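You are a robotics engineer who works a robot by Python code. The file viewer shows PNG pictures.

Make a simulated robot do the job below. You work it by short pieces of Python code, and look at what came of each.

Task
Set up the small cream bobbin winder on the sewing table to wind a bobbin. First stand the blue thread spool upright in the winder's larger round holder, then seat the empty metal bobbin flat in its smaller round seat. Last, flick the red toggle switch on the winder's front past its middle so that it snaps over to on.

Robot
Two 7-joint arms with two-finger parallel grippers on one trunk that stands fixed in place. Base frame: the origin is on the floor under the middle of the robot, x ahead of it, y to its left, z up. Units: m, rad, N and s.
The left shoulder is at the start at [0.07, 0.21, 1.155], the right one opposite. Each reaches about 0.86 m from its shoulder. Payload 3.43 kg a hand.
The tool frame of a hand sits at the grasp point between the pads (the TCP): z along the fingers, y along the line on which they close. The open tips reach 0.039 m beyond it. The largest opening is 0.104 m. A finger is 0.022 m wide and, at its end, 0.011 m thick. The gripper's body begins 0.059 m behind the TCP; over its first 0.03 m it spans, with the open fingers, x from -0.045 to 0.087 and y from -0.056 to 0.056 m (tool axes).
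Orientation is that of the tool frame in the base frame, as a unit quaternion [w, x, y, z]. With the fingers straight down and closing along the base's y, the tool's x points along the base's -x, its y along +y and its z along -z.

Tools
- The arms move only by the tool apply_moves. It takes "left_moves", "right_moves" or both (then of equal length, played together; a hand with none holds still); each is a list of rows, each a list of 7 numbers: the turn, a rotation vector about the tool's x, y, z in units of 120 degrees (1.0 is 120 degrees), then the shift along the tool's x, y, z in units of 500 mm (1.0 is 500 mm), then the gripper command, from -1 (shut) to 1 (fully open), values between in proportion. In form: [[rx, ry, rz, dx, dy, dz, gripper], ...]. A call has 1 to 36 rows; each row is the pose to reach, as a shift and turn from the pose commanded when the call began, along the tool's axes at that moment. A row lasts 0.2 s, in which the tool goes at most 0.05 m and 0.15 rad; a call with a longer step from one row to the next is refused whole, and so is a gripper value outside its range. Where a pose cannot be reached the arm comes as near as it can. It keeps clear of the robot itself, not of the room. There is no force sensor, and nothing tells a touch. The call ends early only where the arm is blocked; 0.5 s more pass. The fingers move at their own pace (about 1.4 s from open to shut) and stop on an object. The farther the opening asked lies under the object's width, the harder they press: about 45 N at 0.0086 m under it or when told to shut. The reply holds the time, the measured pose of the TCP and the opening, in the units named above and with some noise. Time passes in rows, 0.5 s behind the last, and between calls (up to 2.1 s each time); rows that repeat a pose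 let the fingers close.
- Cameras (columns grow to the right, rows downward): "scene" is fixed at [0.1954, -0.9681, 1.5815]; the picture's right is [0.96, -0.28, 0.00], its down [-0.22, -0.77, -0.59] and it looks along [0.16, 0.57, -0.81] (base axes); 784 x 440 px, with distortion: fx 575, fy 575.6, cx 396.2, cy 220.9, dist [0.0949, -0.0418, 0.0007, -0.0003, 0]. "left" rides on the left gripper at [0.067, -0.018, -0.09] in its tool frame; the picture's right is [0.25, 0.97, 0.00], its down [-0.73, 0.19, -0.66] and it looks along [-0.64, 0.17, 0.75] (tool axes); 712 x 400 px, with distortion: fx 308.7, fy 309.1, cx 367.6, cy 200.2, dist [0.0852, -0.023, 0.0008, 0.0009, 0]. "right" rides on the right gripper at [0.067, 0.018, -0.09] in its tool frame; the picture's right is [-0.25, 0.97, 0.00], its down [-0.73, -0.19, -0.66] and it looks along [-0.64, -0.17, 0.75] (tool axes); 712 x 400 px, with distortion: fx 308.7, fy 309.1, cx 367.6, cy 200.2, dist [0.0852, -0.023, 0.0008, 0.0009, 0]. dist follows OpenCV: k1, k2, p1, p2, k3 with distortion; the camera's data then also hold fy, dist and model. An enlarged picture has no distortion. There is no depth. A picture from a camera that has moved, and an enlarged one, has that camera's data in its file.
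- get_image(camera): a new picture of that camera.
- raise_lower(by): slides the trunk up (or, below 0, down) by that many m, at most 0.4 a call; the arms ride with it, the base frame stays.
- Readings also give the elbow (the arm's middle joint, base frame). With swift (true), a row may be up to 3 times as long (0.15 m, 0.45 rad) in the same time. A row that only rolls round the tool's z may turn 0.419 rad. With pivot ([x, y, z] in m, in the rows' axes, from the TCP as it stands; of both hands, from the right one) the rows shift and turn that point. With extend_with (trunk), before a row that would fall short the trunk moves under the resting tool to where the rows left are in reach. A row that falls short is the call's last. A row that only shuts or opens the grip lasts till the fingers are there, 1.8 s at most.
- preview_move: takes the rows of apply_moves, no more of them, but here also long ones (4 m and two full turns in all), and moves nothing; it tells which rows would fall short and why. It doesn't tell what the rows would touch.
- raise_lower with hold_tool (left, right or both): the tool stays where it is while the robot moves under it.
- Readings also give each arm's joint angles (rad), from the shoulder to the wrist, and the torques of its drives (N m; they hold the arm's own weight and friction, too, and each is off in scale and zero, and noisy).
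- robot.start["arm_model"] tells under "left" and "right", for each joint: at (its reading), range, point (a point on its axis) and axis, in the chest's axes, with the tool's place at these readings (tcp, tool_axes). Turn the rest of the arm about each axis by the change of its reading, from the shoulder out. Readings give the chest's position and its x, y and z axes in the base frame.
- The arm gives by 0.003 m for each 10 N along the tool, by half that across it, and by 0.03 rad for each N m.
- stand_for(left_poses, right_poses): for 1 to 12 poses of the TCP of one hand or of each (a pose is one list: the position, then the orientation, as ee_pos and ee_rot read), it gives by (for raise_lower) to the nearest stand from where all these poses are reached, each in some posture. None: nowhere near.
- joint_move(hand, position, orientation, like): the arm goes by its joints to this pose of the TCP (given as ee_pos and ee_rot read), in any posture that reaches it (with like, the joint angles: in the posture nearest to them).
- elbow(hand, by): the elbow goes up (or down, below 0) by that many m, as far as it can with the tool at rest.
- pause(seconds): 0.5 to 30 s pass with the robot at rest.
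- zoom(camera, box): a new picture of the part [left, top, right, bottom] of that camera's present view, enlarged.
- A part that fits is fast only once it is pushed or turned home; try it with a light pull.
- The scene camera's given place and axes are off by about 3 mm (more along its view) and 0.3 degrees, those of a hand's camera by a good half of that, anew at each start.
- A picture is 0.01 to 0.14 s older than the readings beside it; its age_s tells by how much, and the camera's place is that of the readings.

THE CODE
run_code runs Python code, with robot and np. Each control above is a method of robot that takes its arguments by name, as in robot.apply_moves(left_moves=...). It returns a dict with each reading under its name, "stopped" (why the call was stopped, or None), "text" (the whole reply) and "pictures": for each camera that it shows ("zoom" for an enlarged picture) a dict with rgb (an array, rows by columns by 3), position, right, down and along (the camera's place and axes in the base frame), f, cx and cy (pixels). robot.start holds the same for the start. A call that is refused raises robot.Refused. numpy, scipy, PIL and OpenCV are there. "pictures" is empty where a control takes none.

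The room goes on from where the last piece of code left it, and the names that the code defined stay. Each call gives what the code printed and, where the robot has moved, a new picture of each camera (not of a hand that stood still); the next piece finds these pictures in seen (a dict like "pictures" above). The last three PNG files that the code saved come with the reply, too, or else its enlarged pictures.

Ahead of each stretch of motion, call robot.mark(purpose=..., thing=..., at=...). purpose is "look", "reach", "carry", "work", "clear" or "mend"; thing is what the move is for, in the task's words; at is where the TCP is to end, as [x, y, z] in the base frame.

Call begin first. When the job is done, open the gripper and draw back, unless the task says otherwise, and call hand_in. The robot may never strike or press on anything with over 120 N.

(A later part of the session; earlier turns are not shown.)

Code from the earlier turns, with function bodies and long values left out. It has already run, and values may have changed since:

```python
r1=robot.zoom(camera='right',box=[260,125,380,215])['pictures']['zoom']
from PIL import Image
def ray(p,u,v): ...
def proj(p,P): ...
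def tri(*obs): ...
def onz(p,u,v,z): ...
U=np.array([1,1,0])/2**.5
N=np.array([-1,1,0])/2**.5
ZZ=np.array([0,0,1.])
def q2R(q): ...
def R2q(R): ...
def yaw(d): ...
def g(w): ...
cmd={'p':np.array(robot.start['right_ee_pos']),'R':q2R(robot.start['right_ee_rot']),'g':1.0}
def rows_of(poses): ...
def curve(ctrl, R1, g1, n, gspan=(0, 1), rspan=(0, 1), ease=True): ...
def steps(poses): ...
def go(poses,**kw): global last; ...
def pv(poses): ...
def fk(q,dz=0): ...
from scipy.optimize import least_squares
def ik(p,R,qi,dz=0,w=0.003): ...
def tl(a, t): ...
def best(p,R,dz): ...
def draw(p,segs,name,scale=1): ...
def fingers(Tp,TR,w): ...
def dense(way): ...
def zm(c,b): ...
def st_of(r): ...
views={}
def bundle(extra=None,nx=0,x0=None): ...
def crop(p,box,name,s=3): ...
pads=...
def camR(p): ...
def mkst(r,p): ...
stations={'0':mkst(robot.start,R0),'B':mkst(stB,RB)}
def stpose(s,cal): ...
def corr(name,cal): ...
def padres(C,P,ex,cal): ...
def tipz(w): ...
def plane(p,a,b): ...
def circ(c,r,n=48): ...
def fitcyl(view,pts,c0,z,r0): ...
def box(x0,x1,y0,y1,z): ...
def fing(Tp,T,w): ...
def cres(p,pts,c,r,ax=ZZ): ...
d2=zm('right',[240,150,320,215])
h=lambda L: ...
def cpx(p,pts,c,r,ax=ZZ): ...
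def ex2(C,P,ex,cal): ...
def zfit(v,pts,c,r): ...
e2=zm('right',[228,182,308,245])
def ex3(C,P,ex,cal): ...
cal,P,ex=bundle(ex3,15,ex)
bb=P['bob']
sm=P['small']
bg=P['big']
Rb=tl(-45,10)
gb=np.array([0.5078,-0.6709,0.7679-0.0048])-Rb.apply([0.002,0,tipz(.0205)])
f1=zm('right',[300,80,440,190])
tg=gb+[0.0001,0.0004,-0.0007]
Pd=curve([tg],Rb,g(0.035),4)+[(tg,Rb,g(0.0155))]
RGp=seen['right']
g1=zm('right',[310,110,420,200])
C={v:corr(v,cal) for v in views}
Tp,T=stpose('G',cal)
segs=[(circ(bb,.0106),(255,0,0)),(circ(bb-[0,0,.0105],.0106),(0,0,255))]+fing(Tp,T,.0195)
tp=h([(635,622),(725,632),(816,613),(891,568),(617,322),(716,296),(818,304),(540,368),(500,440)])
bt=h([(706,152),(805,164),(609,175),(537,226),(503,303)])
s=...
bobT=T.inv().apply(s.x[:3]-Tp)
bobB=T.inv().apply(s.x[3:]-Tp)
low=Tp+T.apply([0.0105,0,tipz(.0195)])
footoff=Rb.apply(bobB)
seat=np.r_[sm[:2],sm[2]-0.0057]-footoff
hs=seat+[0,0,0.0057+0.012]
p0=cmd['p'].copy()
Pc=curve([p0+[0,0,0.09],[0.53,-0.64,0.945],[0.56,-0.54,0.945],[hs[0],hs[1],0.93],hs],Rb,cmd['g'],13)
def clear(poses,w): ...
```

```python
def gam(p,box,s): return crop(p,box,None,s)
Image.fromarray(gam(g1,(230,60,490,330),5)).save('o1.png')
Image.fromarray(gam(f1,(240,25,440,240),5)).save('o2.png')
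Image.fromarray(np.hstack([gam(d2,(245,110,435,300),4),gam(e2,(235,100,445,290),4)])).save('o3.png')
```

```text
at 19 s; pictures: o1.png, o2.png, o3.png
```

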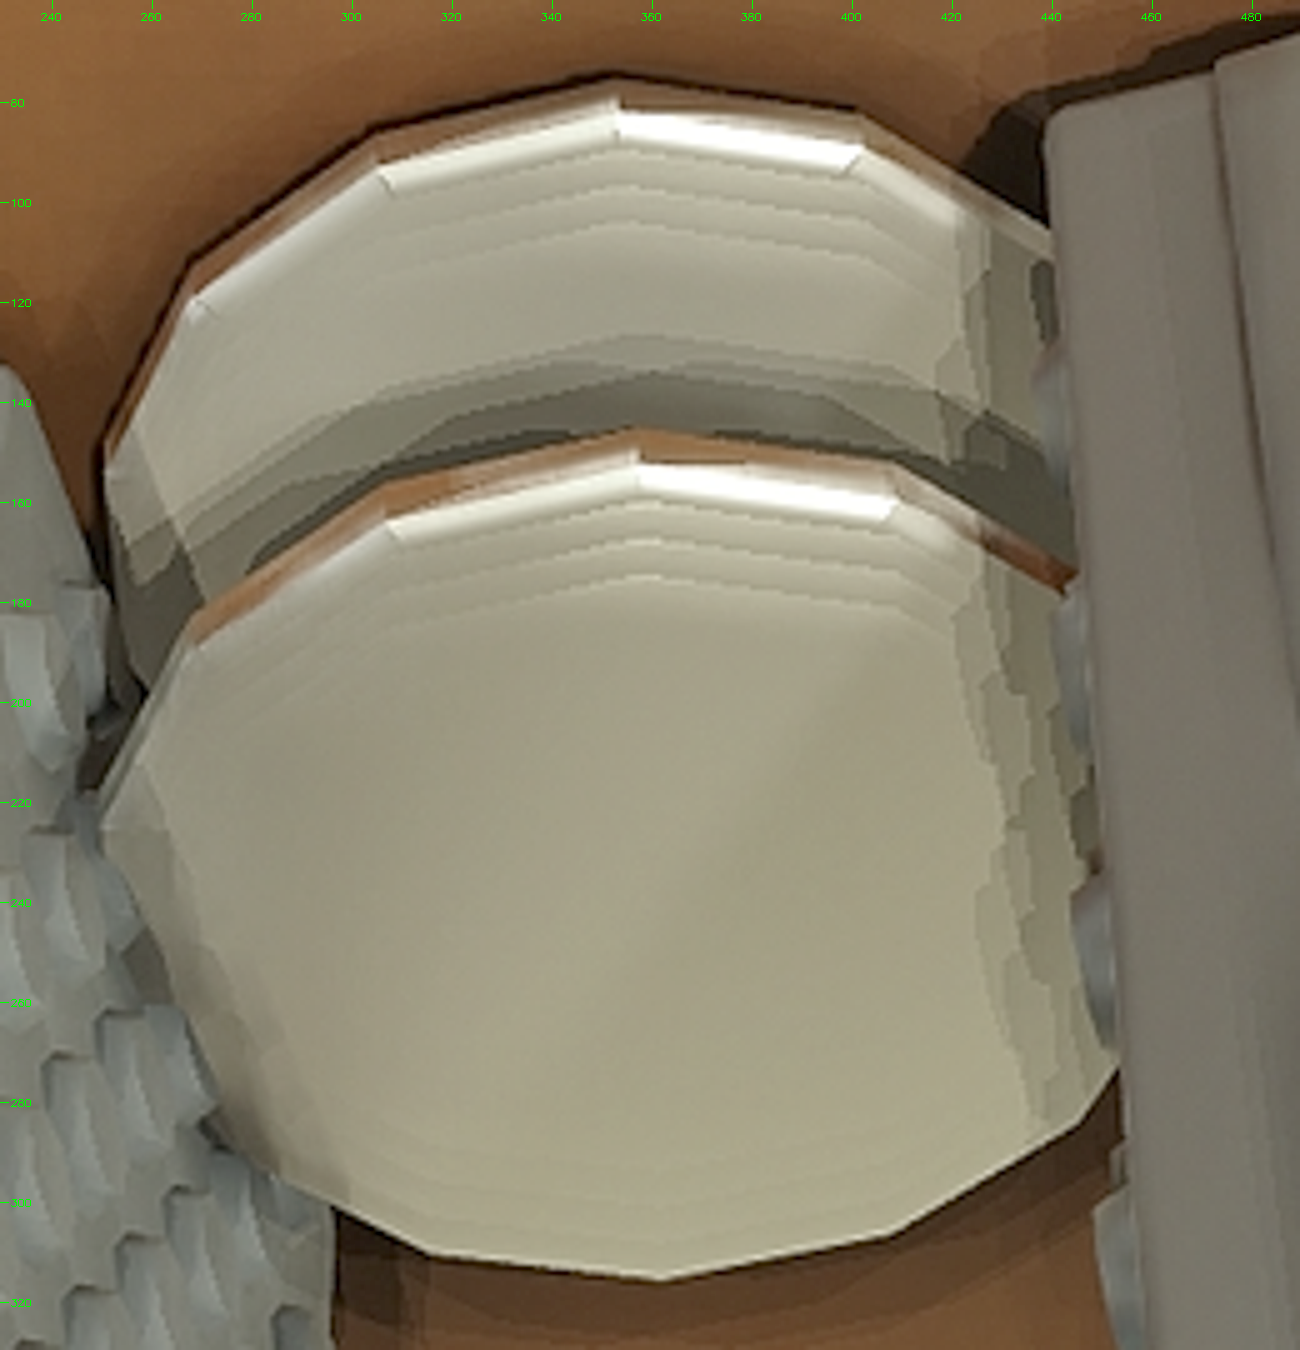

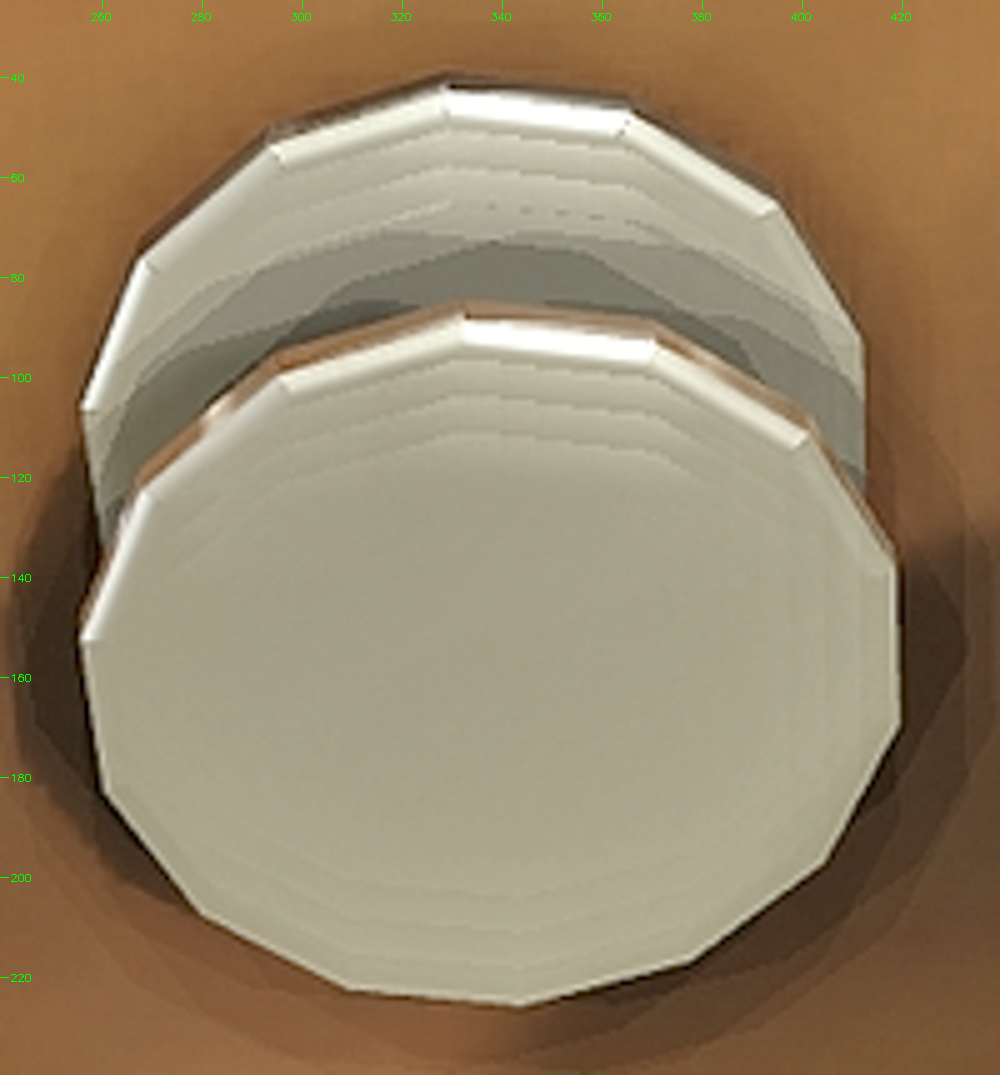

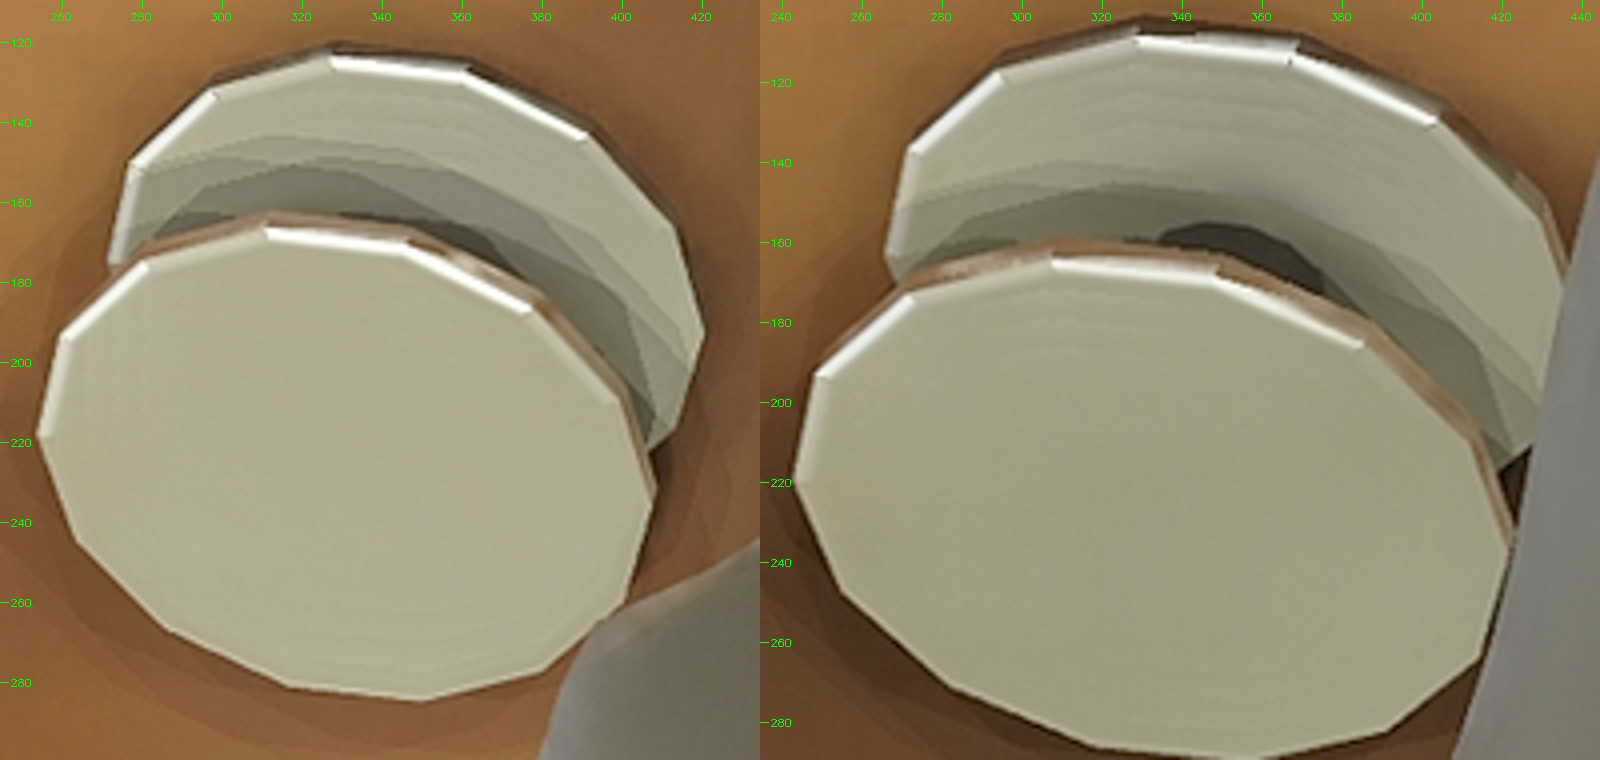

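```python
def un(L,o,s,dx=0): return (np.array(L,float)-[dx,0]+0.5)/s-0.5+o
vg=un([(640,466),(897,495),(386,517),(190,648),(102,828),(430,1255),(663,1281),(893,1236),(1078,1125)],(230,60),5)
vf=un([(463,318),(657,339),(808,435),(277,375),(143,490),(82,640),(897,570),(901,725),(824,865),(692,961),(522,1006),(347,990),(201,915),(103,792)],(240,25),5)
vd=un([(265,226),(410,241),(533,305),(621,400),(655,500),(624,602),(541,671),(421,702),(288,687),(165,629),(76,541),(37,435),(61,338),(143,261)],(245,110),4)
ve=un([(1052,255),(1219,272),(1366,340),(1472,440),(1510,550),(1481,657),(1390,732),(1097,747),(948,686),(841,592),(794,483),(815,375),(909,295)],(235,100),4,760)
pads+=[('g1','G',-1,1,1,*h([(466,265)])[0],.0195),('g1','G',1,1,1,*h([(879,166)])[0],.0195),('f1','F',-1,1,1,*h([(350,438)])[0],.035),('f1','F',1,1,1,*h([(950,292)])[0],.035),('f1','F',-1,-1,1,*h([(463,716)])[0],.035)]
def ex4(C,P,ex,cal):
    rB,gx,gy=ex[15:18];c=P['bob']-[0,0,.0003]
    return np.r_[ex3(C,P,ex,cal),3*cpx(C['f1'],vf,c,rB),3*cpx(C['d2'],vd,c,rB),3*cpx(C['e2'],ve,c,rB),3*cpx(C['g1'],vg,c+[gx,gy,0],rB),np.array([gx,gy,0])@N/0.0003,gx/.001,gy/.001]
cal,P,ex=bundle(ex4,18,np.r_[ex[:15],.0106,0,0])
C={v:corr(v,cal) for v in views};bb=P['bob'];sm=P['small'];bg=P['big']
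Tp,T=stpose('G',cal);bobT=T.inv().apply(bb+[ex[16],ex[17],0]-Tp);print('G',Tp,'bobbin top in tool',bobT,'tip',ex[2]-ex[3]*(.104-.0195))
for v,pts in(('d2',vd),('e2',ve),('f1',vf),('g1',vg)):
    s=least_squares(lambda x:cres(C[v],pts,x,ex[15]),bb,x_scale=1e-3);print(v,s.x,np.abs(s.fun).max())
```

```text
cost 73.98632711503491 n 311
scene [-0.0029  0.0009 -0.0027 -0.0032  0.0037  0.0017] [0.0024 0.0024 0.0024 0.0028 0.0029 0.0023]
hand [ 0.0037  0.0012 -0.0014 -0.002   0.0056  0.0026] [0.0004 0.0002 0.001  0.0013 0.0016 0.0016]
0 [ 0.0001 -0.0003  0.0002 -0.0012 -0.0006 -0.0008] [0.0005 0.0005 0.0005 0.0015 0.0017 0.0016]
B [ 0.0003 -0.0001  0.0012  0.0005 -0.0019 -0.0004] [0.0005 0.0004 0.0006 0.0018 0.0019 0.0017]
C [ 0.     -0.     -0.0004  0.0009  0.0005 -0.    ] [0.0005 0.0005 0.0005 0.002  0.002  0.002 ]
D [ 0.0002 -0.0003  0.0002 -0.0011  0.001   0.    ] [0.0003 0.0003 0.0004 0.0016 0.0018 0.0015]
E [-0.0005  0.0004  0.0001  0.0018 -0.0003  0.0001] [0.0003 0.0003 0.0003 0.0017 0.0018 0.0015]
F [0.0001 0.0001 0.0001 0.0005 0.0001 0.    ] [0.0003 0.0003 0.0004 0.0019 0.0019 0.002 ]
G [-0.0002  0.0001 -0.0016  0.0003  0.0011 -0.    ] [0.0004 0.0004 0.0004 0.0019 0.002  0.002 ]
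bolt [ 0.4918 -0.5693  0.7666] [0.0007 0.0006 0.0015] [[-1.1, 0.3], [0.7, 0.3], [-0.1, 0.8]]
pa [ 0.4763 -0.5651  0.7595] [0.0005 0.0006 0.0013] [[-1.1, 1.1], [0.6, -0.7], [1.3, 1.4], [-0.0, 0.2]]
pb [ 0.4969 -0.5859  0.7601] [0.0005 0.0006 0.0014] [[0.2, 0.3], [-1.0, -0.4], [0.7, -0.5], [0.4, 0.0]]
pk1 [ 0.2681 -0.7256  0.7802] [0.0007 0.0027 0.0036] [[0.0, -0.1], [0.0, 0.1]]
pk2 [ 0.3961 -0.8534  0.781 ] [0.0017 0.0041 0.0035] [[0.1, -0.1], [-0.1, 0.2]]
spool [ 0.256  -0.6503  0.8083] [0.0005 0.0007 0.0014] [[0.5, -0.7], [0.4, 2.9]]
bob [ 0.5076 -0.6704  0.7693] [0.0004 0.0006 0.0012] [[1.0, -0.9], [-0.2, 0.1], [-1.1, 2.5], [-0.4, 4.6]]
big [ 0.5264 -0.5519  0.8145] [0.0005 0.0005 0.0012] [[1.3, 0.0], [-1.0, 2.2]]
small [ 0.5523 -0.5095  0.8093] [0.0006 0.0005 0.0014] [[0.8, 0.2], [0.8, 1.4]]
pl1 [ 0.5317 -0.4708  0.796 ] [0.0007 0.0006 0.0015] [[0.3, -0.3], [-0.3, -0.7]]
ytop [ 0.4389 -0.7641  0.8782] [0.0009 0.001  0.0016] [[-0.3, 0.2], [0.2, 0.4]]
extra [ 0.0105  0.0102  0.039   0.1859  0.0686  0.0003  0.0196  0.0159  0.0141
  0.0499  0.0033  0.0001 -0.0016  0.0022 -0.0002  0.0106  0.0002  0.0001] [0.0002 0.0002 0.0009 0.0054 0.0005 0.0002 0.0001 0.0001 0.0001 0.0007
 0.0006 0.0002 0.0012 0.0005 0.0002 0.     0.0004 0.0004]
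G [ 0.5058 -0.6679  0.7857] bobbin top in tool [-0.0002 -0.0004  0.0167] tip 0.02323977849324321
d2 [ 0.5076 -0.6708  0.7686] 0.0001352717221867663
e2 [ 0.5076 -0.6702  0.7691] 0.00012530089099536262
f1 [ 0.5076 -0.6704  0.769 ] 0.00010546300548404733
g1 [ 0.5078 -0.6702  0.769 ] 8.549448378505041e-05
at 19 s; pictures: none, as the robot has not moved
```

```python
bobT[1]=0
seat=np.r_[(sm-Rb.apply(bobT))[:2],sm[2]+0.0005+Rb.apply([0.0105,0,tipz(.0195)])[2]*-1];print(seat)
hs=seat+[0,0,0.014]
p0=cmd['p'].copy()
Pc=curve([p0+[0,0,0.09],[0.53,-0.64,0.94],[0.562,-0.535,0.94],[hs[0]+0.001,hs[1]+0.001,0.925],hs],Rb,cmd['g'],13)
print(clear(Pc,.0195),steps(Pc))
robot.mark(purpose='carry',thing='empty metal bobbin',at=seat.tolist())
r=go(Pc)
```

```text
[ 0.5501 -0.5073  0.8346]
[0.0753 0.0741 0.0725 0.0671 0.0559 0.0431 0.0408 0.041  0.0337 0.0185
 0.0109 0.0114 0.0114] (np.float64(0.032119574053617914), 0.0)
stopped None t 21.5 pos [0.5492, -0.505, 0.8516] err [-0.0009  0.0023  0.003 ] rot err [ 0.0045 -0.0004  0.0057] w 0.0195
q [-0.881, 2.328, 0.497, 1.346, -1.072, 0.396, 2.789] tq [18.5, 8.22, 5.05, -2.18, 0.05, -0.25, 0.06] elbow [0.2828, -0.4576, 1.1746] chest [0.0034, -0.0026, 1.035]
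at 22 s; pictures: scene, right
```

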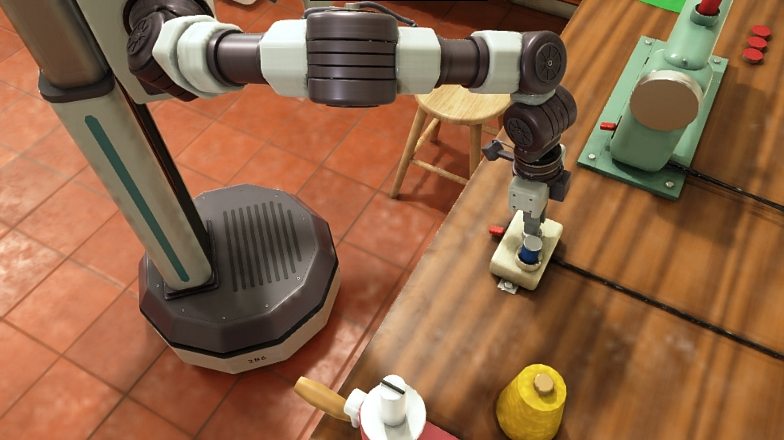

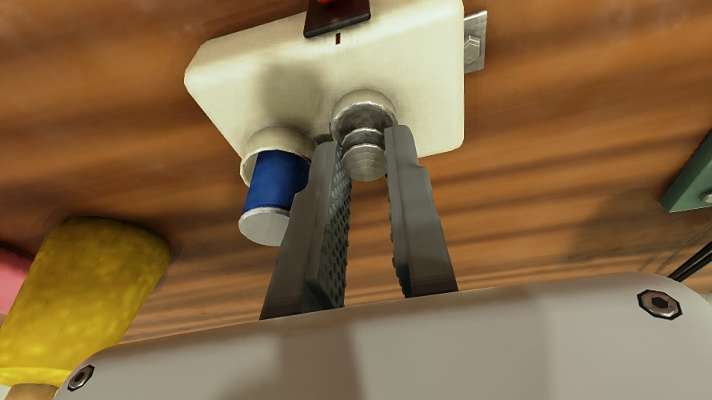

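```python
RHp=seen['right'];stations['H']=mkst(last,RHp);print(stations['H'][0],cmd['p'])
h1=zm('right',[305,80,425,190]);h2=zm('right',[170,0,500,250]);SH=zm('scene',[490,205,570,285])
for n,p in dict(h1=h1,h2=h2,RHp=RHp).items():views[n]=(p,'H')
views['SH']=(SH,None)
C={v:corr(v,cal) for v in views};Tp,T=stpose('H',cal)
bH=Tp+T.apply(bobT)
segs=[(circ(bH,.0106),(255,255,0)),(circ(bH-[0,0,.0105],.0106),(0,0,255)),(circ(sm,.016),(255,0,0)),(circ(sm,.0135),(0,255,0))]
draw(C['h1'],segs,'o1.png',2);draw(C['SH'],segs+fing(Tp,T,.0195)+[(circ(bg+[0,0,.035],.0142),(255,0,255))],'o2.png',1.5);draw(C['h2'],[(circ(bg,.0196),(255,0,0)),(circ(bg+[0,0,.035],.0142),(255,0,255))],'o3.png',2)
```

```text
station diff [ 0.0003 -0.0009 -0.0011] [ 0.0008  0.0015 -0.0006]
[ 0.5494 -0.5055  0.8511] [ 0.5501 -0.5073  0.8486]
at 22 s; pictures: o1.png, o2.png, o3.png
```

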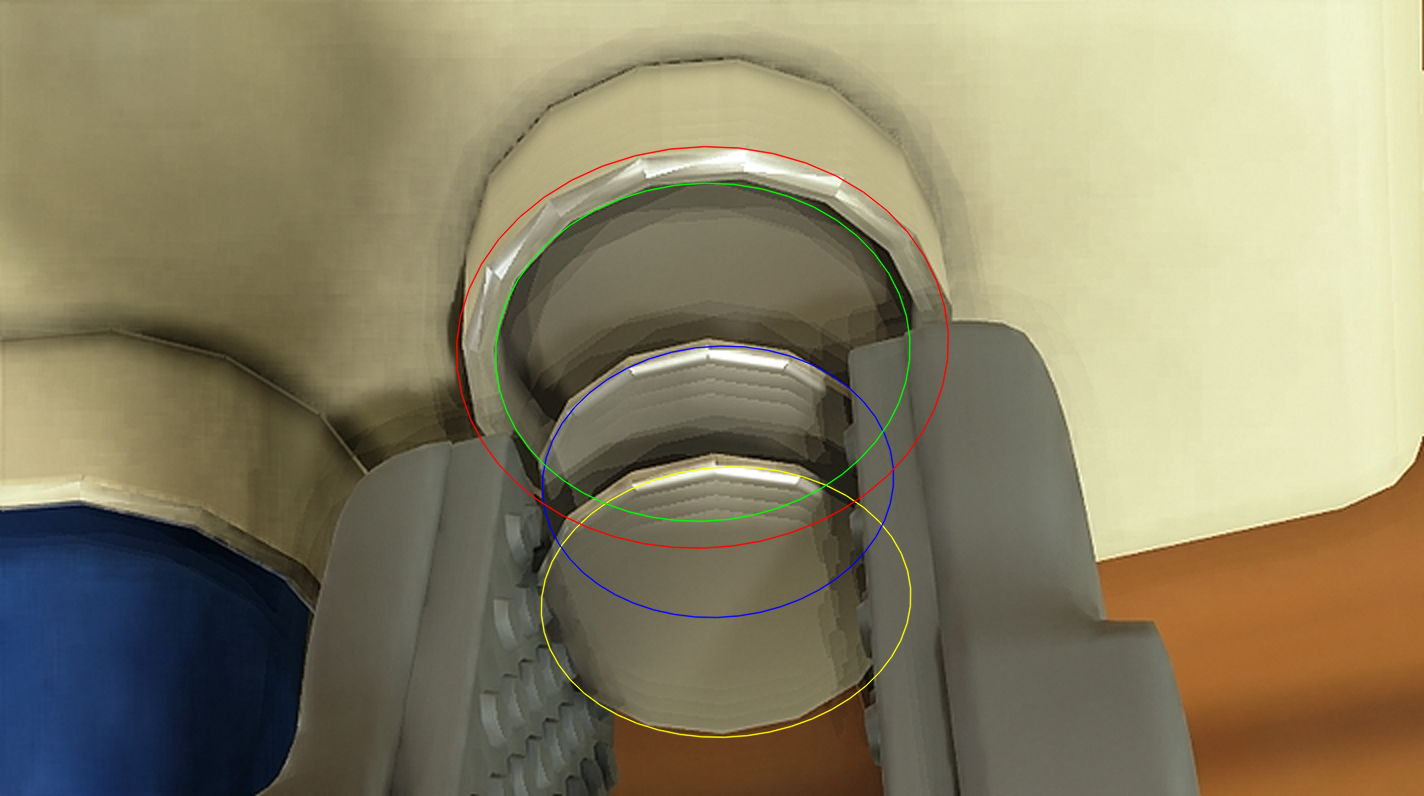

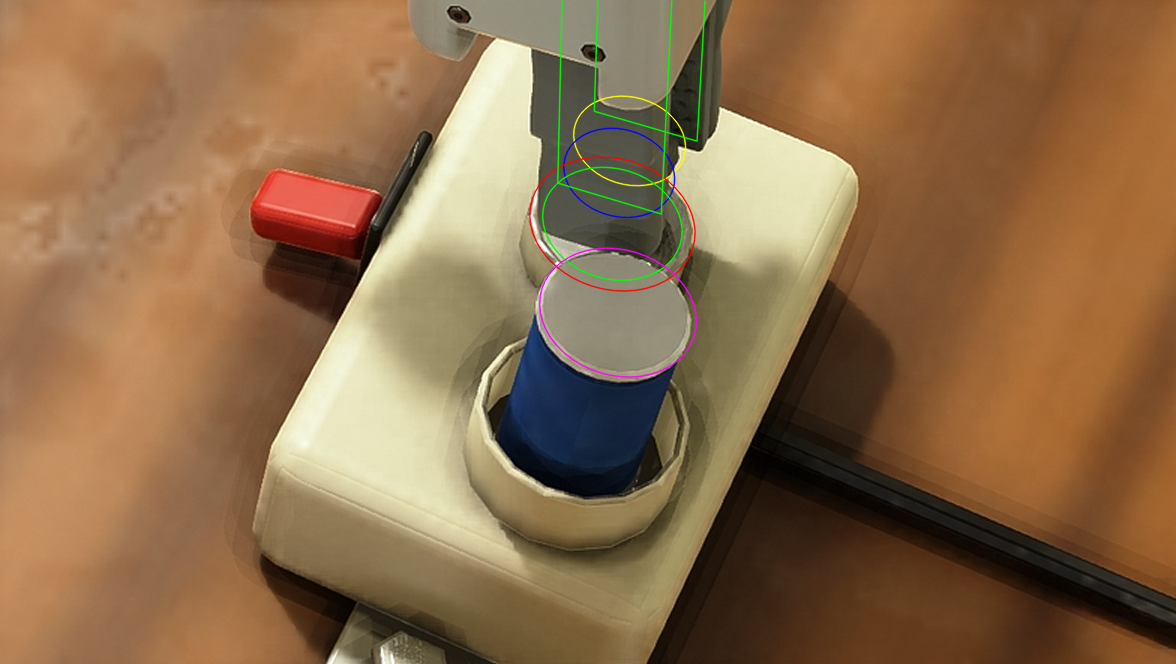

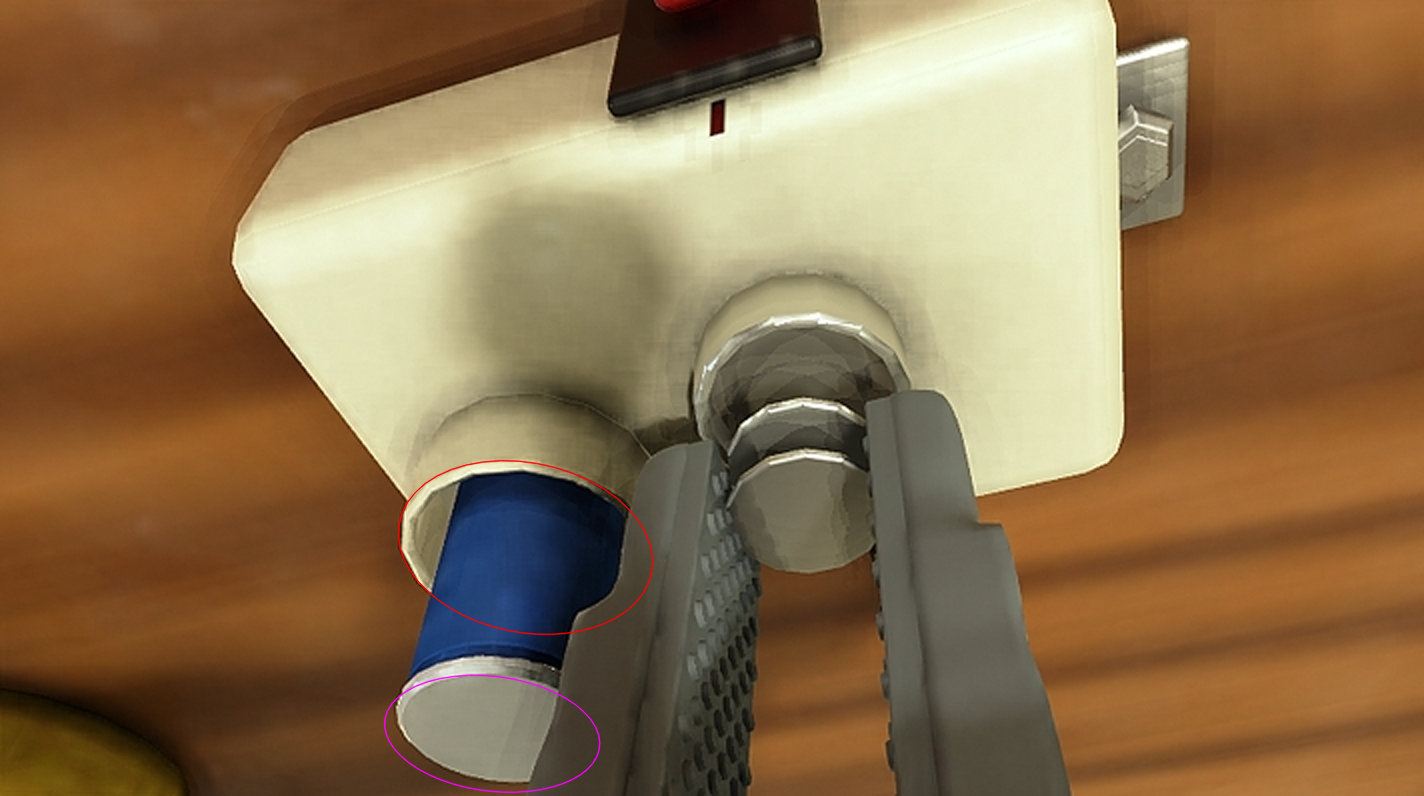

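```python
tg=seat+[0.0005,-0.0009,-0.0013]
robot.mark(purpose='carry',thing='empty metal bobbin',at=tg.tolist())
r=go(curve([tg],Rb,cmd['g'],4))
```

```text
stopped None t 22.7 pos [0.5512, -0.5072, 0.8353] err [0.0006 0.001  0.002 ] rot err [ 0.0045 -0.0004  0.0057] w 0.0195
q [-0.916, 2.323, 0.501, 1.34, -1.044, 0.379, 2.796] tq [15.87, 7.73, 4.47, -2.34, 0.09, -0.08, 0.11] elbow [0.2849, -0.4599, 1.168] chest [0.0036, -0.0017, 1.0358]
at 23 s; pictures: scene, right
```

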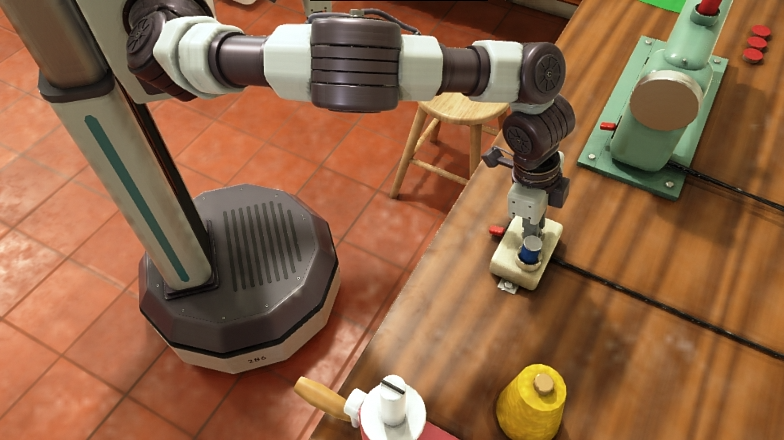

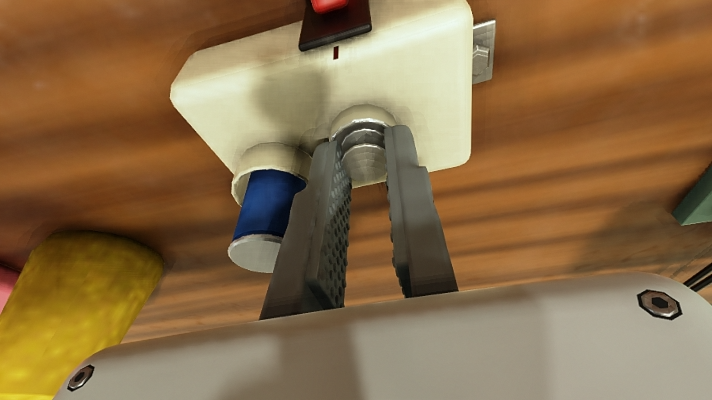

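```python
RIp=seen['right'];stations['I']=mkst(last,RIp);print(stations['I'][0],cmd['p'])
i1=zm('right',[305,90,425,200]);SI=zm('scene',[500,210,560,265])
for n,p in dict(i1=i1,RIp=RIp).items():views[n]=(p,'I')
views['SI']=(SI,None)
C={v:corr(v,cal) for v in views};Tp,T=stpose('I',cal)
bH=Tp+T.apply(bobT);print(bH-sm)
segs=[(circ(bH,.0106),(255,255,0)),(circ(sm,.016),(255,0,0)),(circ(sm,.0135),(0,255,0))]
draw(C['i1'],segs,'o1.png',2);draw(C['SI'],fing(Tp,T,.0195),'o2.png',1.5)
```

```text
station diff [-0.0011  0.0006  0.0005] [-0.001   0.0012 -0.0018]
[ 0.5507 -0.5069  0.8356] [ 0.5506 -0.5082  0.8333]
[0.0005 0.0004 0.0098]
at 23 s; pictures: o1.png, o2.png
```

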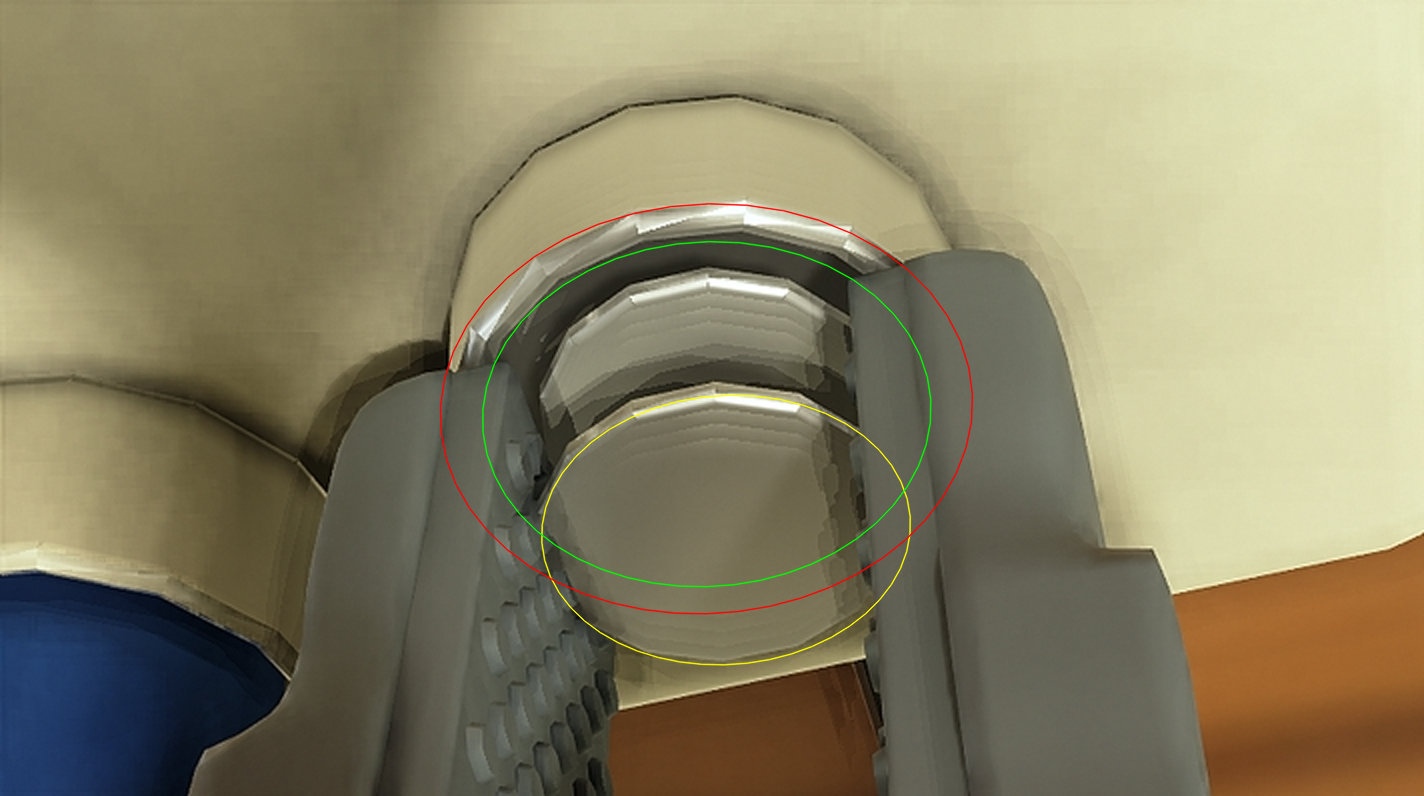

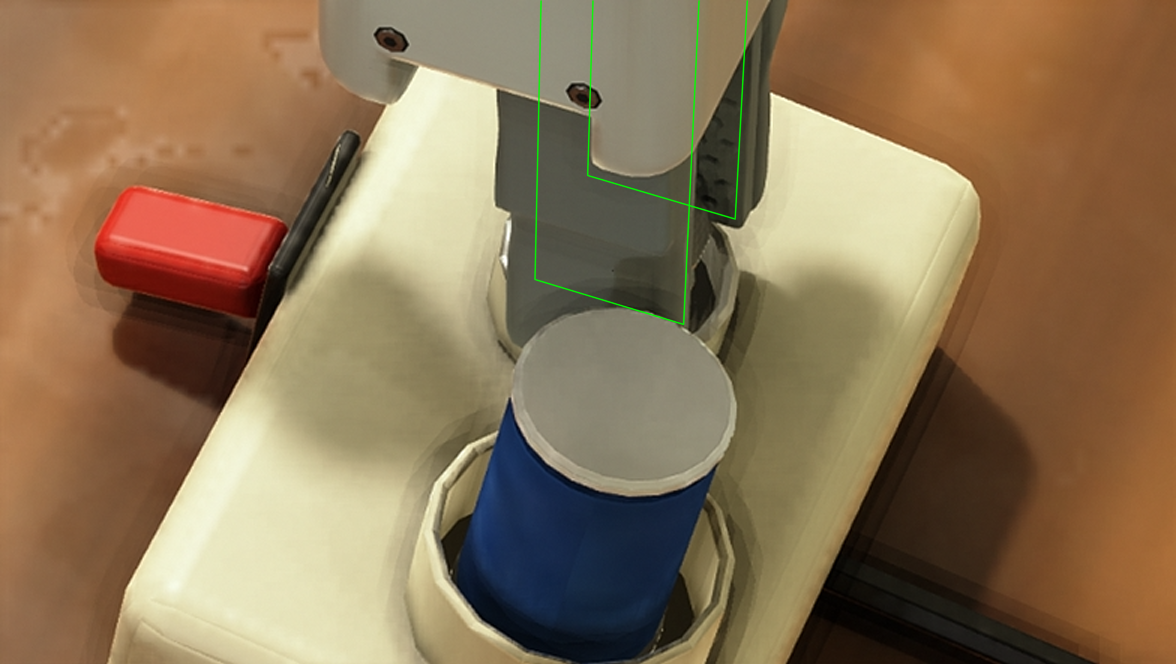

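```python
i2=zm('right',[280,0,400,70]);views['i2']=(i2,'I');SJ=zm('scene',[484,216,516,246]);views['SJ']=(SJ,None)
C={v:corr(v,cal) for v in views}
Image.fromarray(crop(r1,(385,50,515,210),None,6)).save('o1.png')
Image.fromarray(crop(i2,(0,0,712,398),None,1)).save('o2.png')
Image.fromarray(crop(SJ,(150,0,700,443),None,2)).save('o3.png')
print(SJ['f'])
```

```text
8530.5
at 23 s; pictures: o1.png, o2.png, o3.png
```

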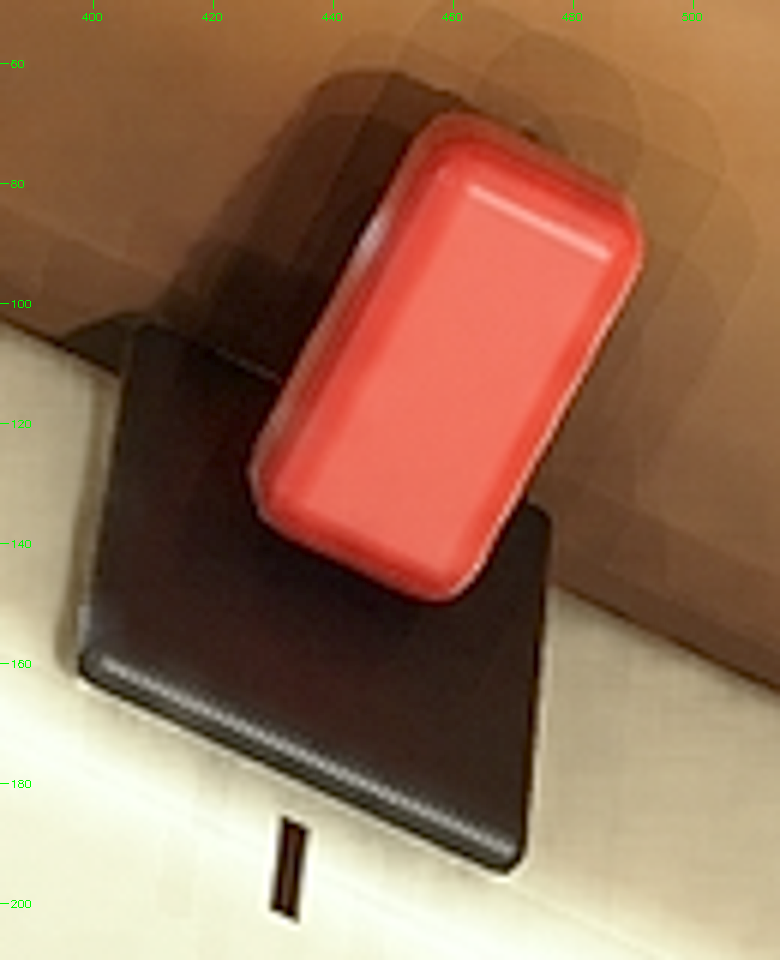

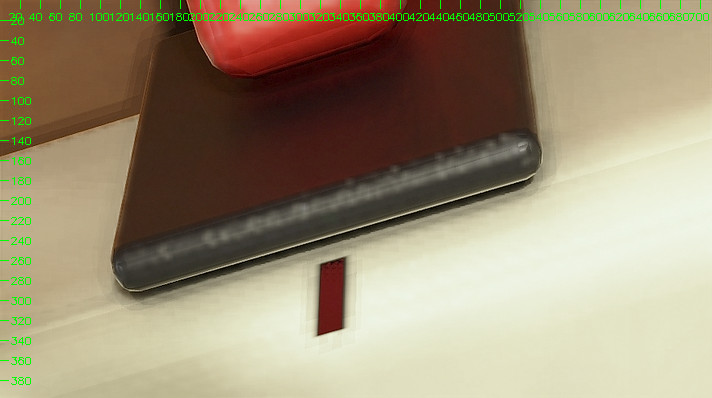

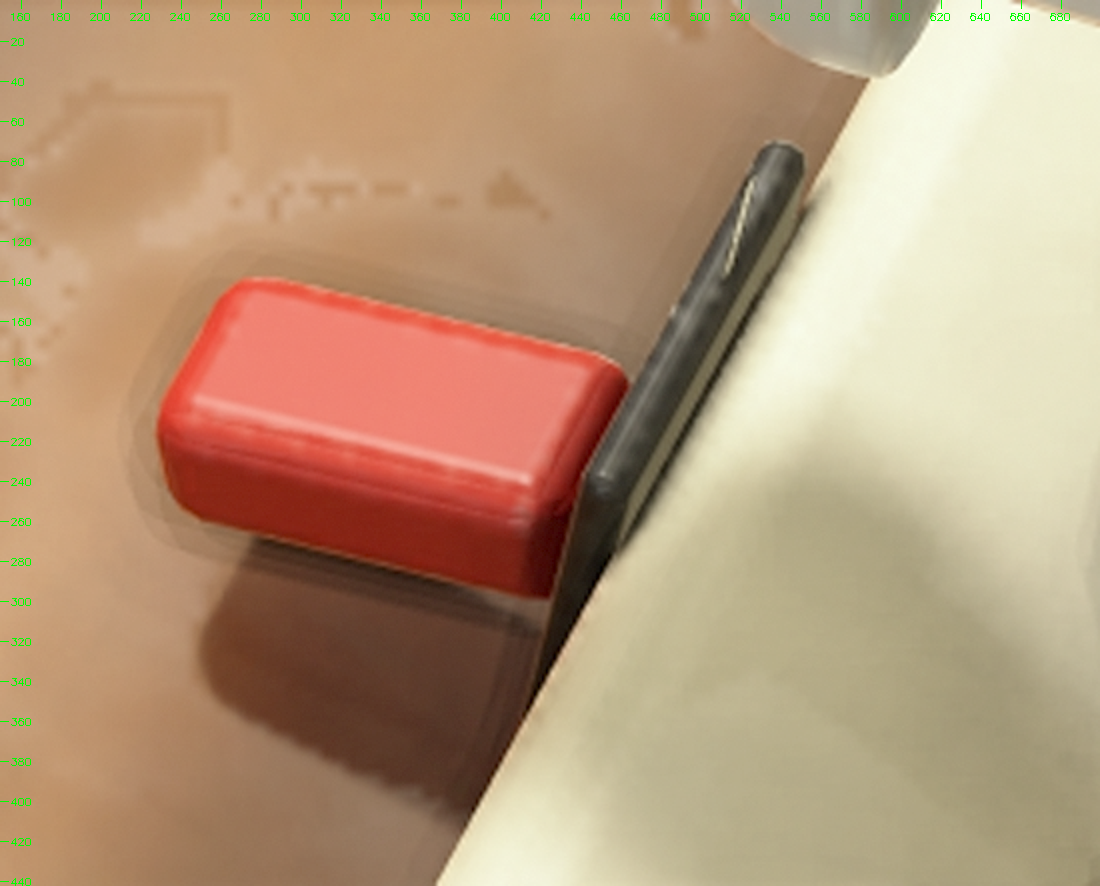

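```python
def unz(X): return np.array([X@U,X@N,X[2]])
a=un([(468,195),(605,262),(432,562),(298,500)],(385,50),6);b=un([(197,395),(248,297),(580,365),(530,473)],(150,0),2)
LV=[]
for p_,q_ in zip(a,b):
    X,e=tri((C['r1'],*p_),(C['SJ'],*q_));LV.append(X);print('lever top',unz(X),e)
a=un([(85,655),(522,850)],(385,50),6);b=un([(592,470),(770,150)],(150,0),2);c=[(116,250),(530,135)]
PL=[]
for p_,q_,r_ in zip(a,b,c):
    X,e=tri((C['r1'],*p_),(C['SJ'],*q_),(C['i2'],*r_));PL.append(X);print('plate top',unz(X),e)
npl=np.mean([X@N for X in PL])
def onplane(p,uv,nrm,val):
    o,d=ray(p,*uv);return o+d*(val-o@nrm)/(d@nrm)
for q_ in un([(135,318),(552,512)],(385,50),6):print('plate bottom',unz(onplane(C['r1'],q_,N,npl)))
ul=np.mean([X@U for X in LV]);print('u centre',ul)
for q_ in un([(160,430),(172,490),(205,520),(525,596),(535,520),(200,438)],(150,0),2):print('side',unz(onplane(C['SJ'],q_,U,ul-0.0062)))
print('I mark',tri((C['i2'],331,297),(C['r1'],*un([(289,870)],(385,50),6)[0])))
print('table',P['pa'][2]-.002,bb[2]-.011)
```

```text
lever top [ 0.0254 -0.6832  0.7759] [0.0001, 0.0001]
lever top [ 0.0338 -0.683   0.7755] [0.0002, 0.0002]
lever top [ 0.0335 -0.7024  0.7817] [0.0003, 0.0003]
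lever top [ 0.0252 -0.7028  0.7814] [0.0005, 0.0005]
plate top [ 0.0169 -0.7082  0.7958] [0.001, 0.0004, 0.0008]
plate top [ 0.0436 -0.7084  0.7949] [0.0004, 0.0004, 0.0005]
plate bottom [ 0.0155 -0.7083  0.7611]
plate bottom [ 0.0431 -0.7083  0.7603]
u centre 0.029504070783578473
side [ 0.0233 -0.6821  0.7743]
side [ 0.0233 -0.6835  0.7693]
side [ 0.0233 -0.6858  0.7679]
side [ 0.0233 -0.7049  0.7735]
side [ 0.0233 -0.7044  0.7807]
side [ 0.0233 -0.6845  0.7752]
I mark (array([ 0.5247, -0.4814,  0.8025]), [0.0001, 0.0001])
table 0.7575038360959644 0.7582824948291282
at 23 s; pictures: none, as the robot has not moved
```

```python
robot.mark(purpose='clear',thing='empty metal bobbin',at=(cmd['p']+[0,0,0.002]).tolist())
p=cmd['p']+[0,0,0.002]
r=go([(p,Rb,g(0.028)),(p,Rb,g(0.028))])
j1=zm('right',[305,90,425,200])
```

```text
stopped None t 23.4 pos [0.5508, -0.508, 0.8386] err [0.0002 0.0002 0.0033] rot err [0.0059 0.0031 0.0048] w 0.0268
q [-0.913, 2.325, 0.499, 1.335, -1.047, 0.386, 2.791] tq [17.12, 7.26, 4.18, -1.8, -0.21, -0.15, 0.03] elbow [0.2867, -0.4583, 1.1707] chest [0.004, -0.0019, 1.0357]
at 23 s; pictures: scene, right, 081_zoom.png
```

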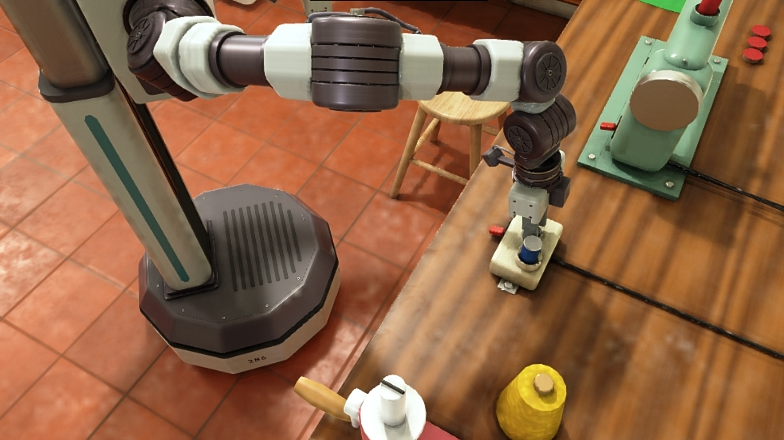

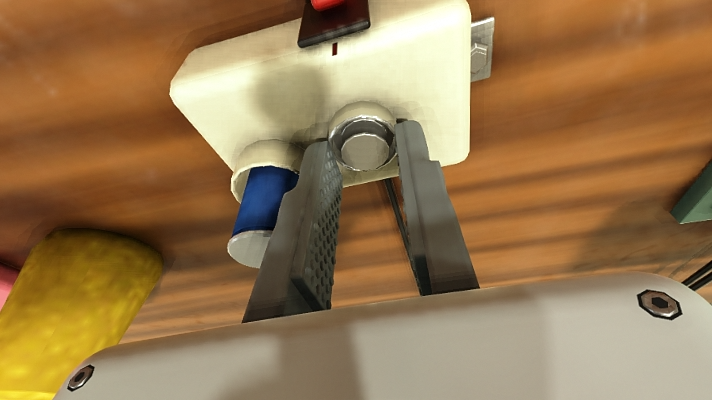

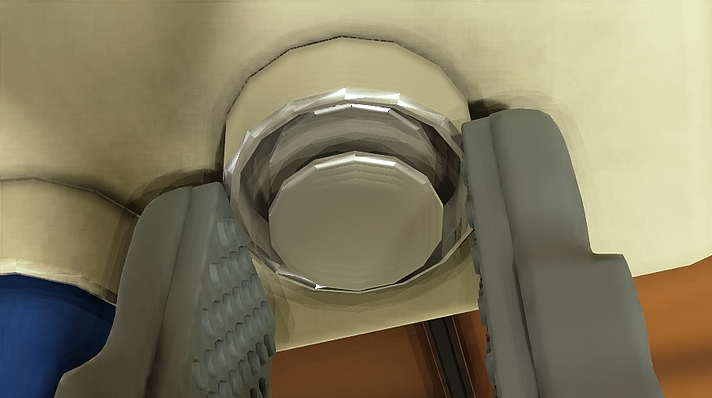

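```python
def UNZ(u,n,z): return u*U+n*N+z*ZZ
tipc=UNZ(0.0295,-0.6845,0.7675)
gs=tipc-Rb.apply([0,0,tipz(.011)]);print(unz(gs),gs,unz(cmd['p']))
gsc=gs-[0,0,0.001]
u0,n0,z0=unz(cmd['p'])
Ps=curve([UNZ(u0,n0,0.868),UNZ(0.0295,-0.672,0.875),UNZ(0.0295,-0.677,0.83),gsc],Rb,g(0.028),9)
for p,R,_ in Ps: print(unz(p),'inner tip edge',unz(p+R.apply([-0.011,0,tipz(.028)])),'outer',unz(p+R.apply([0.011,0,tipz(.028)]))[2])
print(clear(Ps,.028),steps(Ps));pv(Ps+[(gsc+[0,0,.014],Rb,0),(gsc+0.04*N+[0,0,.12],Rb,0)])
```

```text
[ 0.0295 -0.6807  0.7889] [ 0.5022 -0.4605  0.7889] [ 0.03   -0.7487  0.8353]
[ 0.03   -0.7469  0.843 ] inner tip edge [ 0.03   -0.7621  0.8204] outer 0.8165765337733495
[ 0.03   -0.7384  0.8525] inner tip edge [ 0.03   -0.7536  0.8299] outer 0.8261288827956715
[ 0.0298 -0.7226  0.8584] inner tip edge [ 0.0298 -0.7377  0.8359] outer 0.8320515201759375
[ 0.0297 -0.7031  0.8566] inner tip edge [ 0.0297 -0.7183  0.834 ] outer 0.8302076525156624
[ 0.0296 -0.6872  0.8441] inner tip edge [ 0.0296 -0.7023  0.8215] outer 0.81769029783254
[ 0.0295 -0.6804  0.8257] inner tip edge [ 0.0295 -0.6955  0.8032] outer 0.7993454198847022
[ 0.0295 -0.6793  0.8087] inner tip edge [ 0.0295 -0.6945  0.7862] outer 0.782348085011339
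[ 0.0295 -0.68    0.7958] inner tip edge [ 0.0295 -0.6952  0.7732] outer 0.7694025995605818
[ 0.0295 -0.6807  0.7879] inner tip edge [ 0.0295 -0.6959  0.7653] outer 0.7614759079306391
[0.0068 0.008  0.017  0.0332 0.048  0.0544 0.0554 0.0547 0.054 ] (np.float64(0.02029984363643901), 0.0)
every row is in reach
at 23 s; pictures: scene
```

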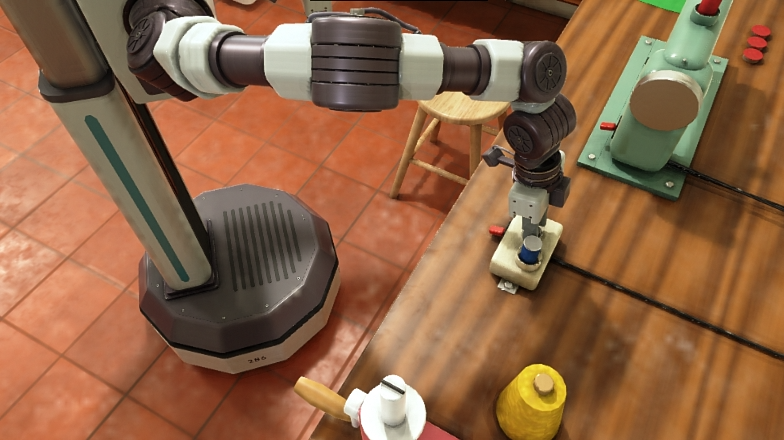

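```python
robot.mark(purpose='reach',thing='red toggle switch',at=gs.tolist())
r=go(Ps)
```

```text
stopped None t 25.7 pos [0.5007, -0.4602, 0.7889] err [-0.0015  0.0003  0.001 ] rot err [0.0059 0.0031 0.0048] w 0.0276
q [-0.899, 2.22, 0.524, 1.696, -1.021, 0.154, 3.012] tq [15.98, 7.99, 6.25, -0.78, 0.07, -0.31, 0.09] elbow [0.2655, -0.4856, 1.1538] chest [0.0039, -0.0021, 1.0357]
at 26 s; pictures: scene, right
```

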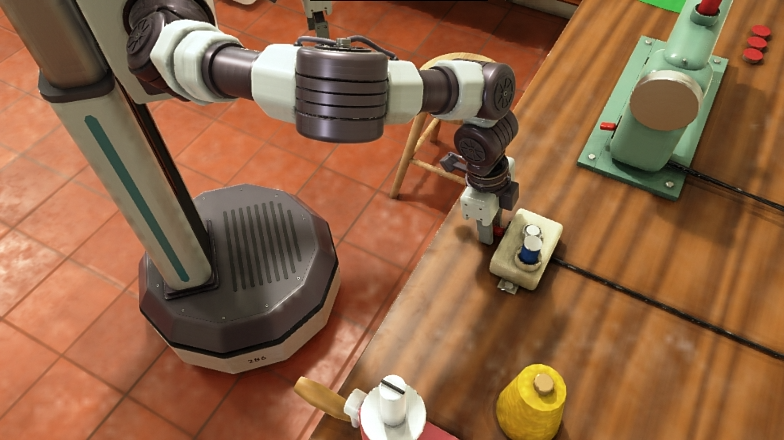

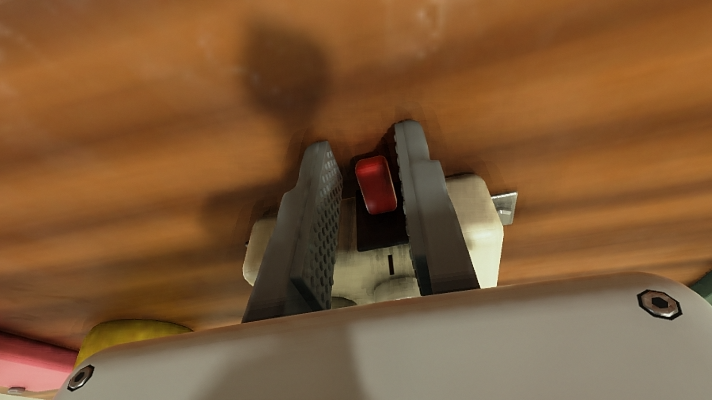

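```python
RKp=seen['right'];stations['K']=mkst(last,RKp);print(unz(stations['K'][0]),unz(cmd['p']))
k1=zm('right',[280,100,450,260]);SK=zm('scene',[475,200,560,280])
for n,p in dict(k1=k1,RKp=RKp).items():views[n]=(p,'K')
views['SK']=(SK,None)
C={v:corr(v,cal) for v in views};Tp,T=stpose('K',cal)
segs=[(LV+[LV[0]],(0,255,255))]+fing(Tp,T,.028)
draw(C['k1'],segs,'o1.png',2);draw(C['SK'],segs,'o2.png',1.5)
```

```text
station diff [-0.0014  0.0001 -0.0014] [-0.0008 -0.001  -0.0011]
[ 0.0282 -0.6789  0.7882] [ 0.0295 -0.6807  0.7879]
at 26 s; pictures: o1.png, o2.png
```

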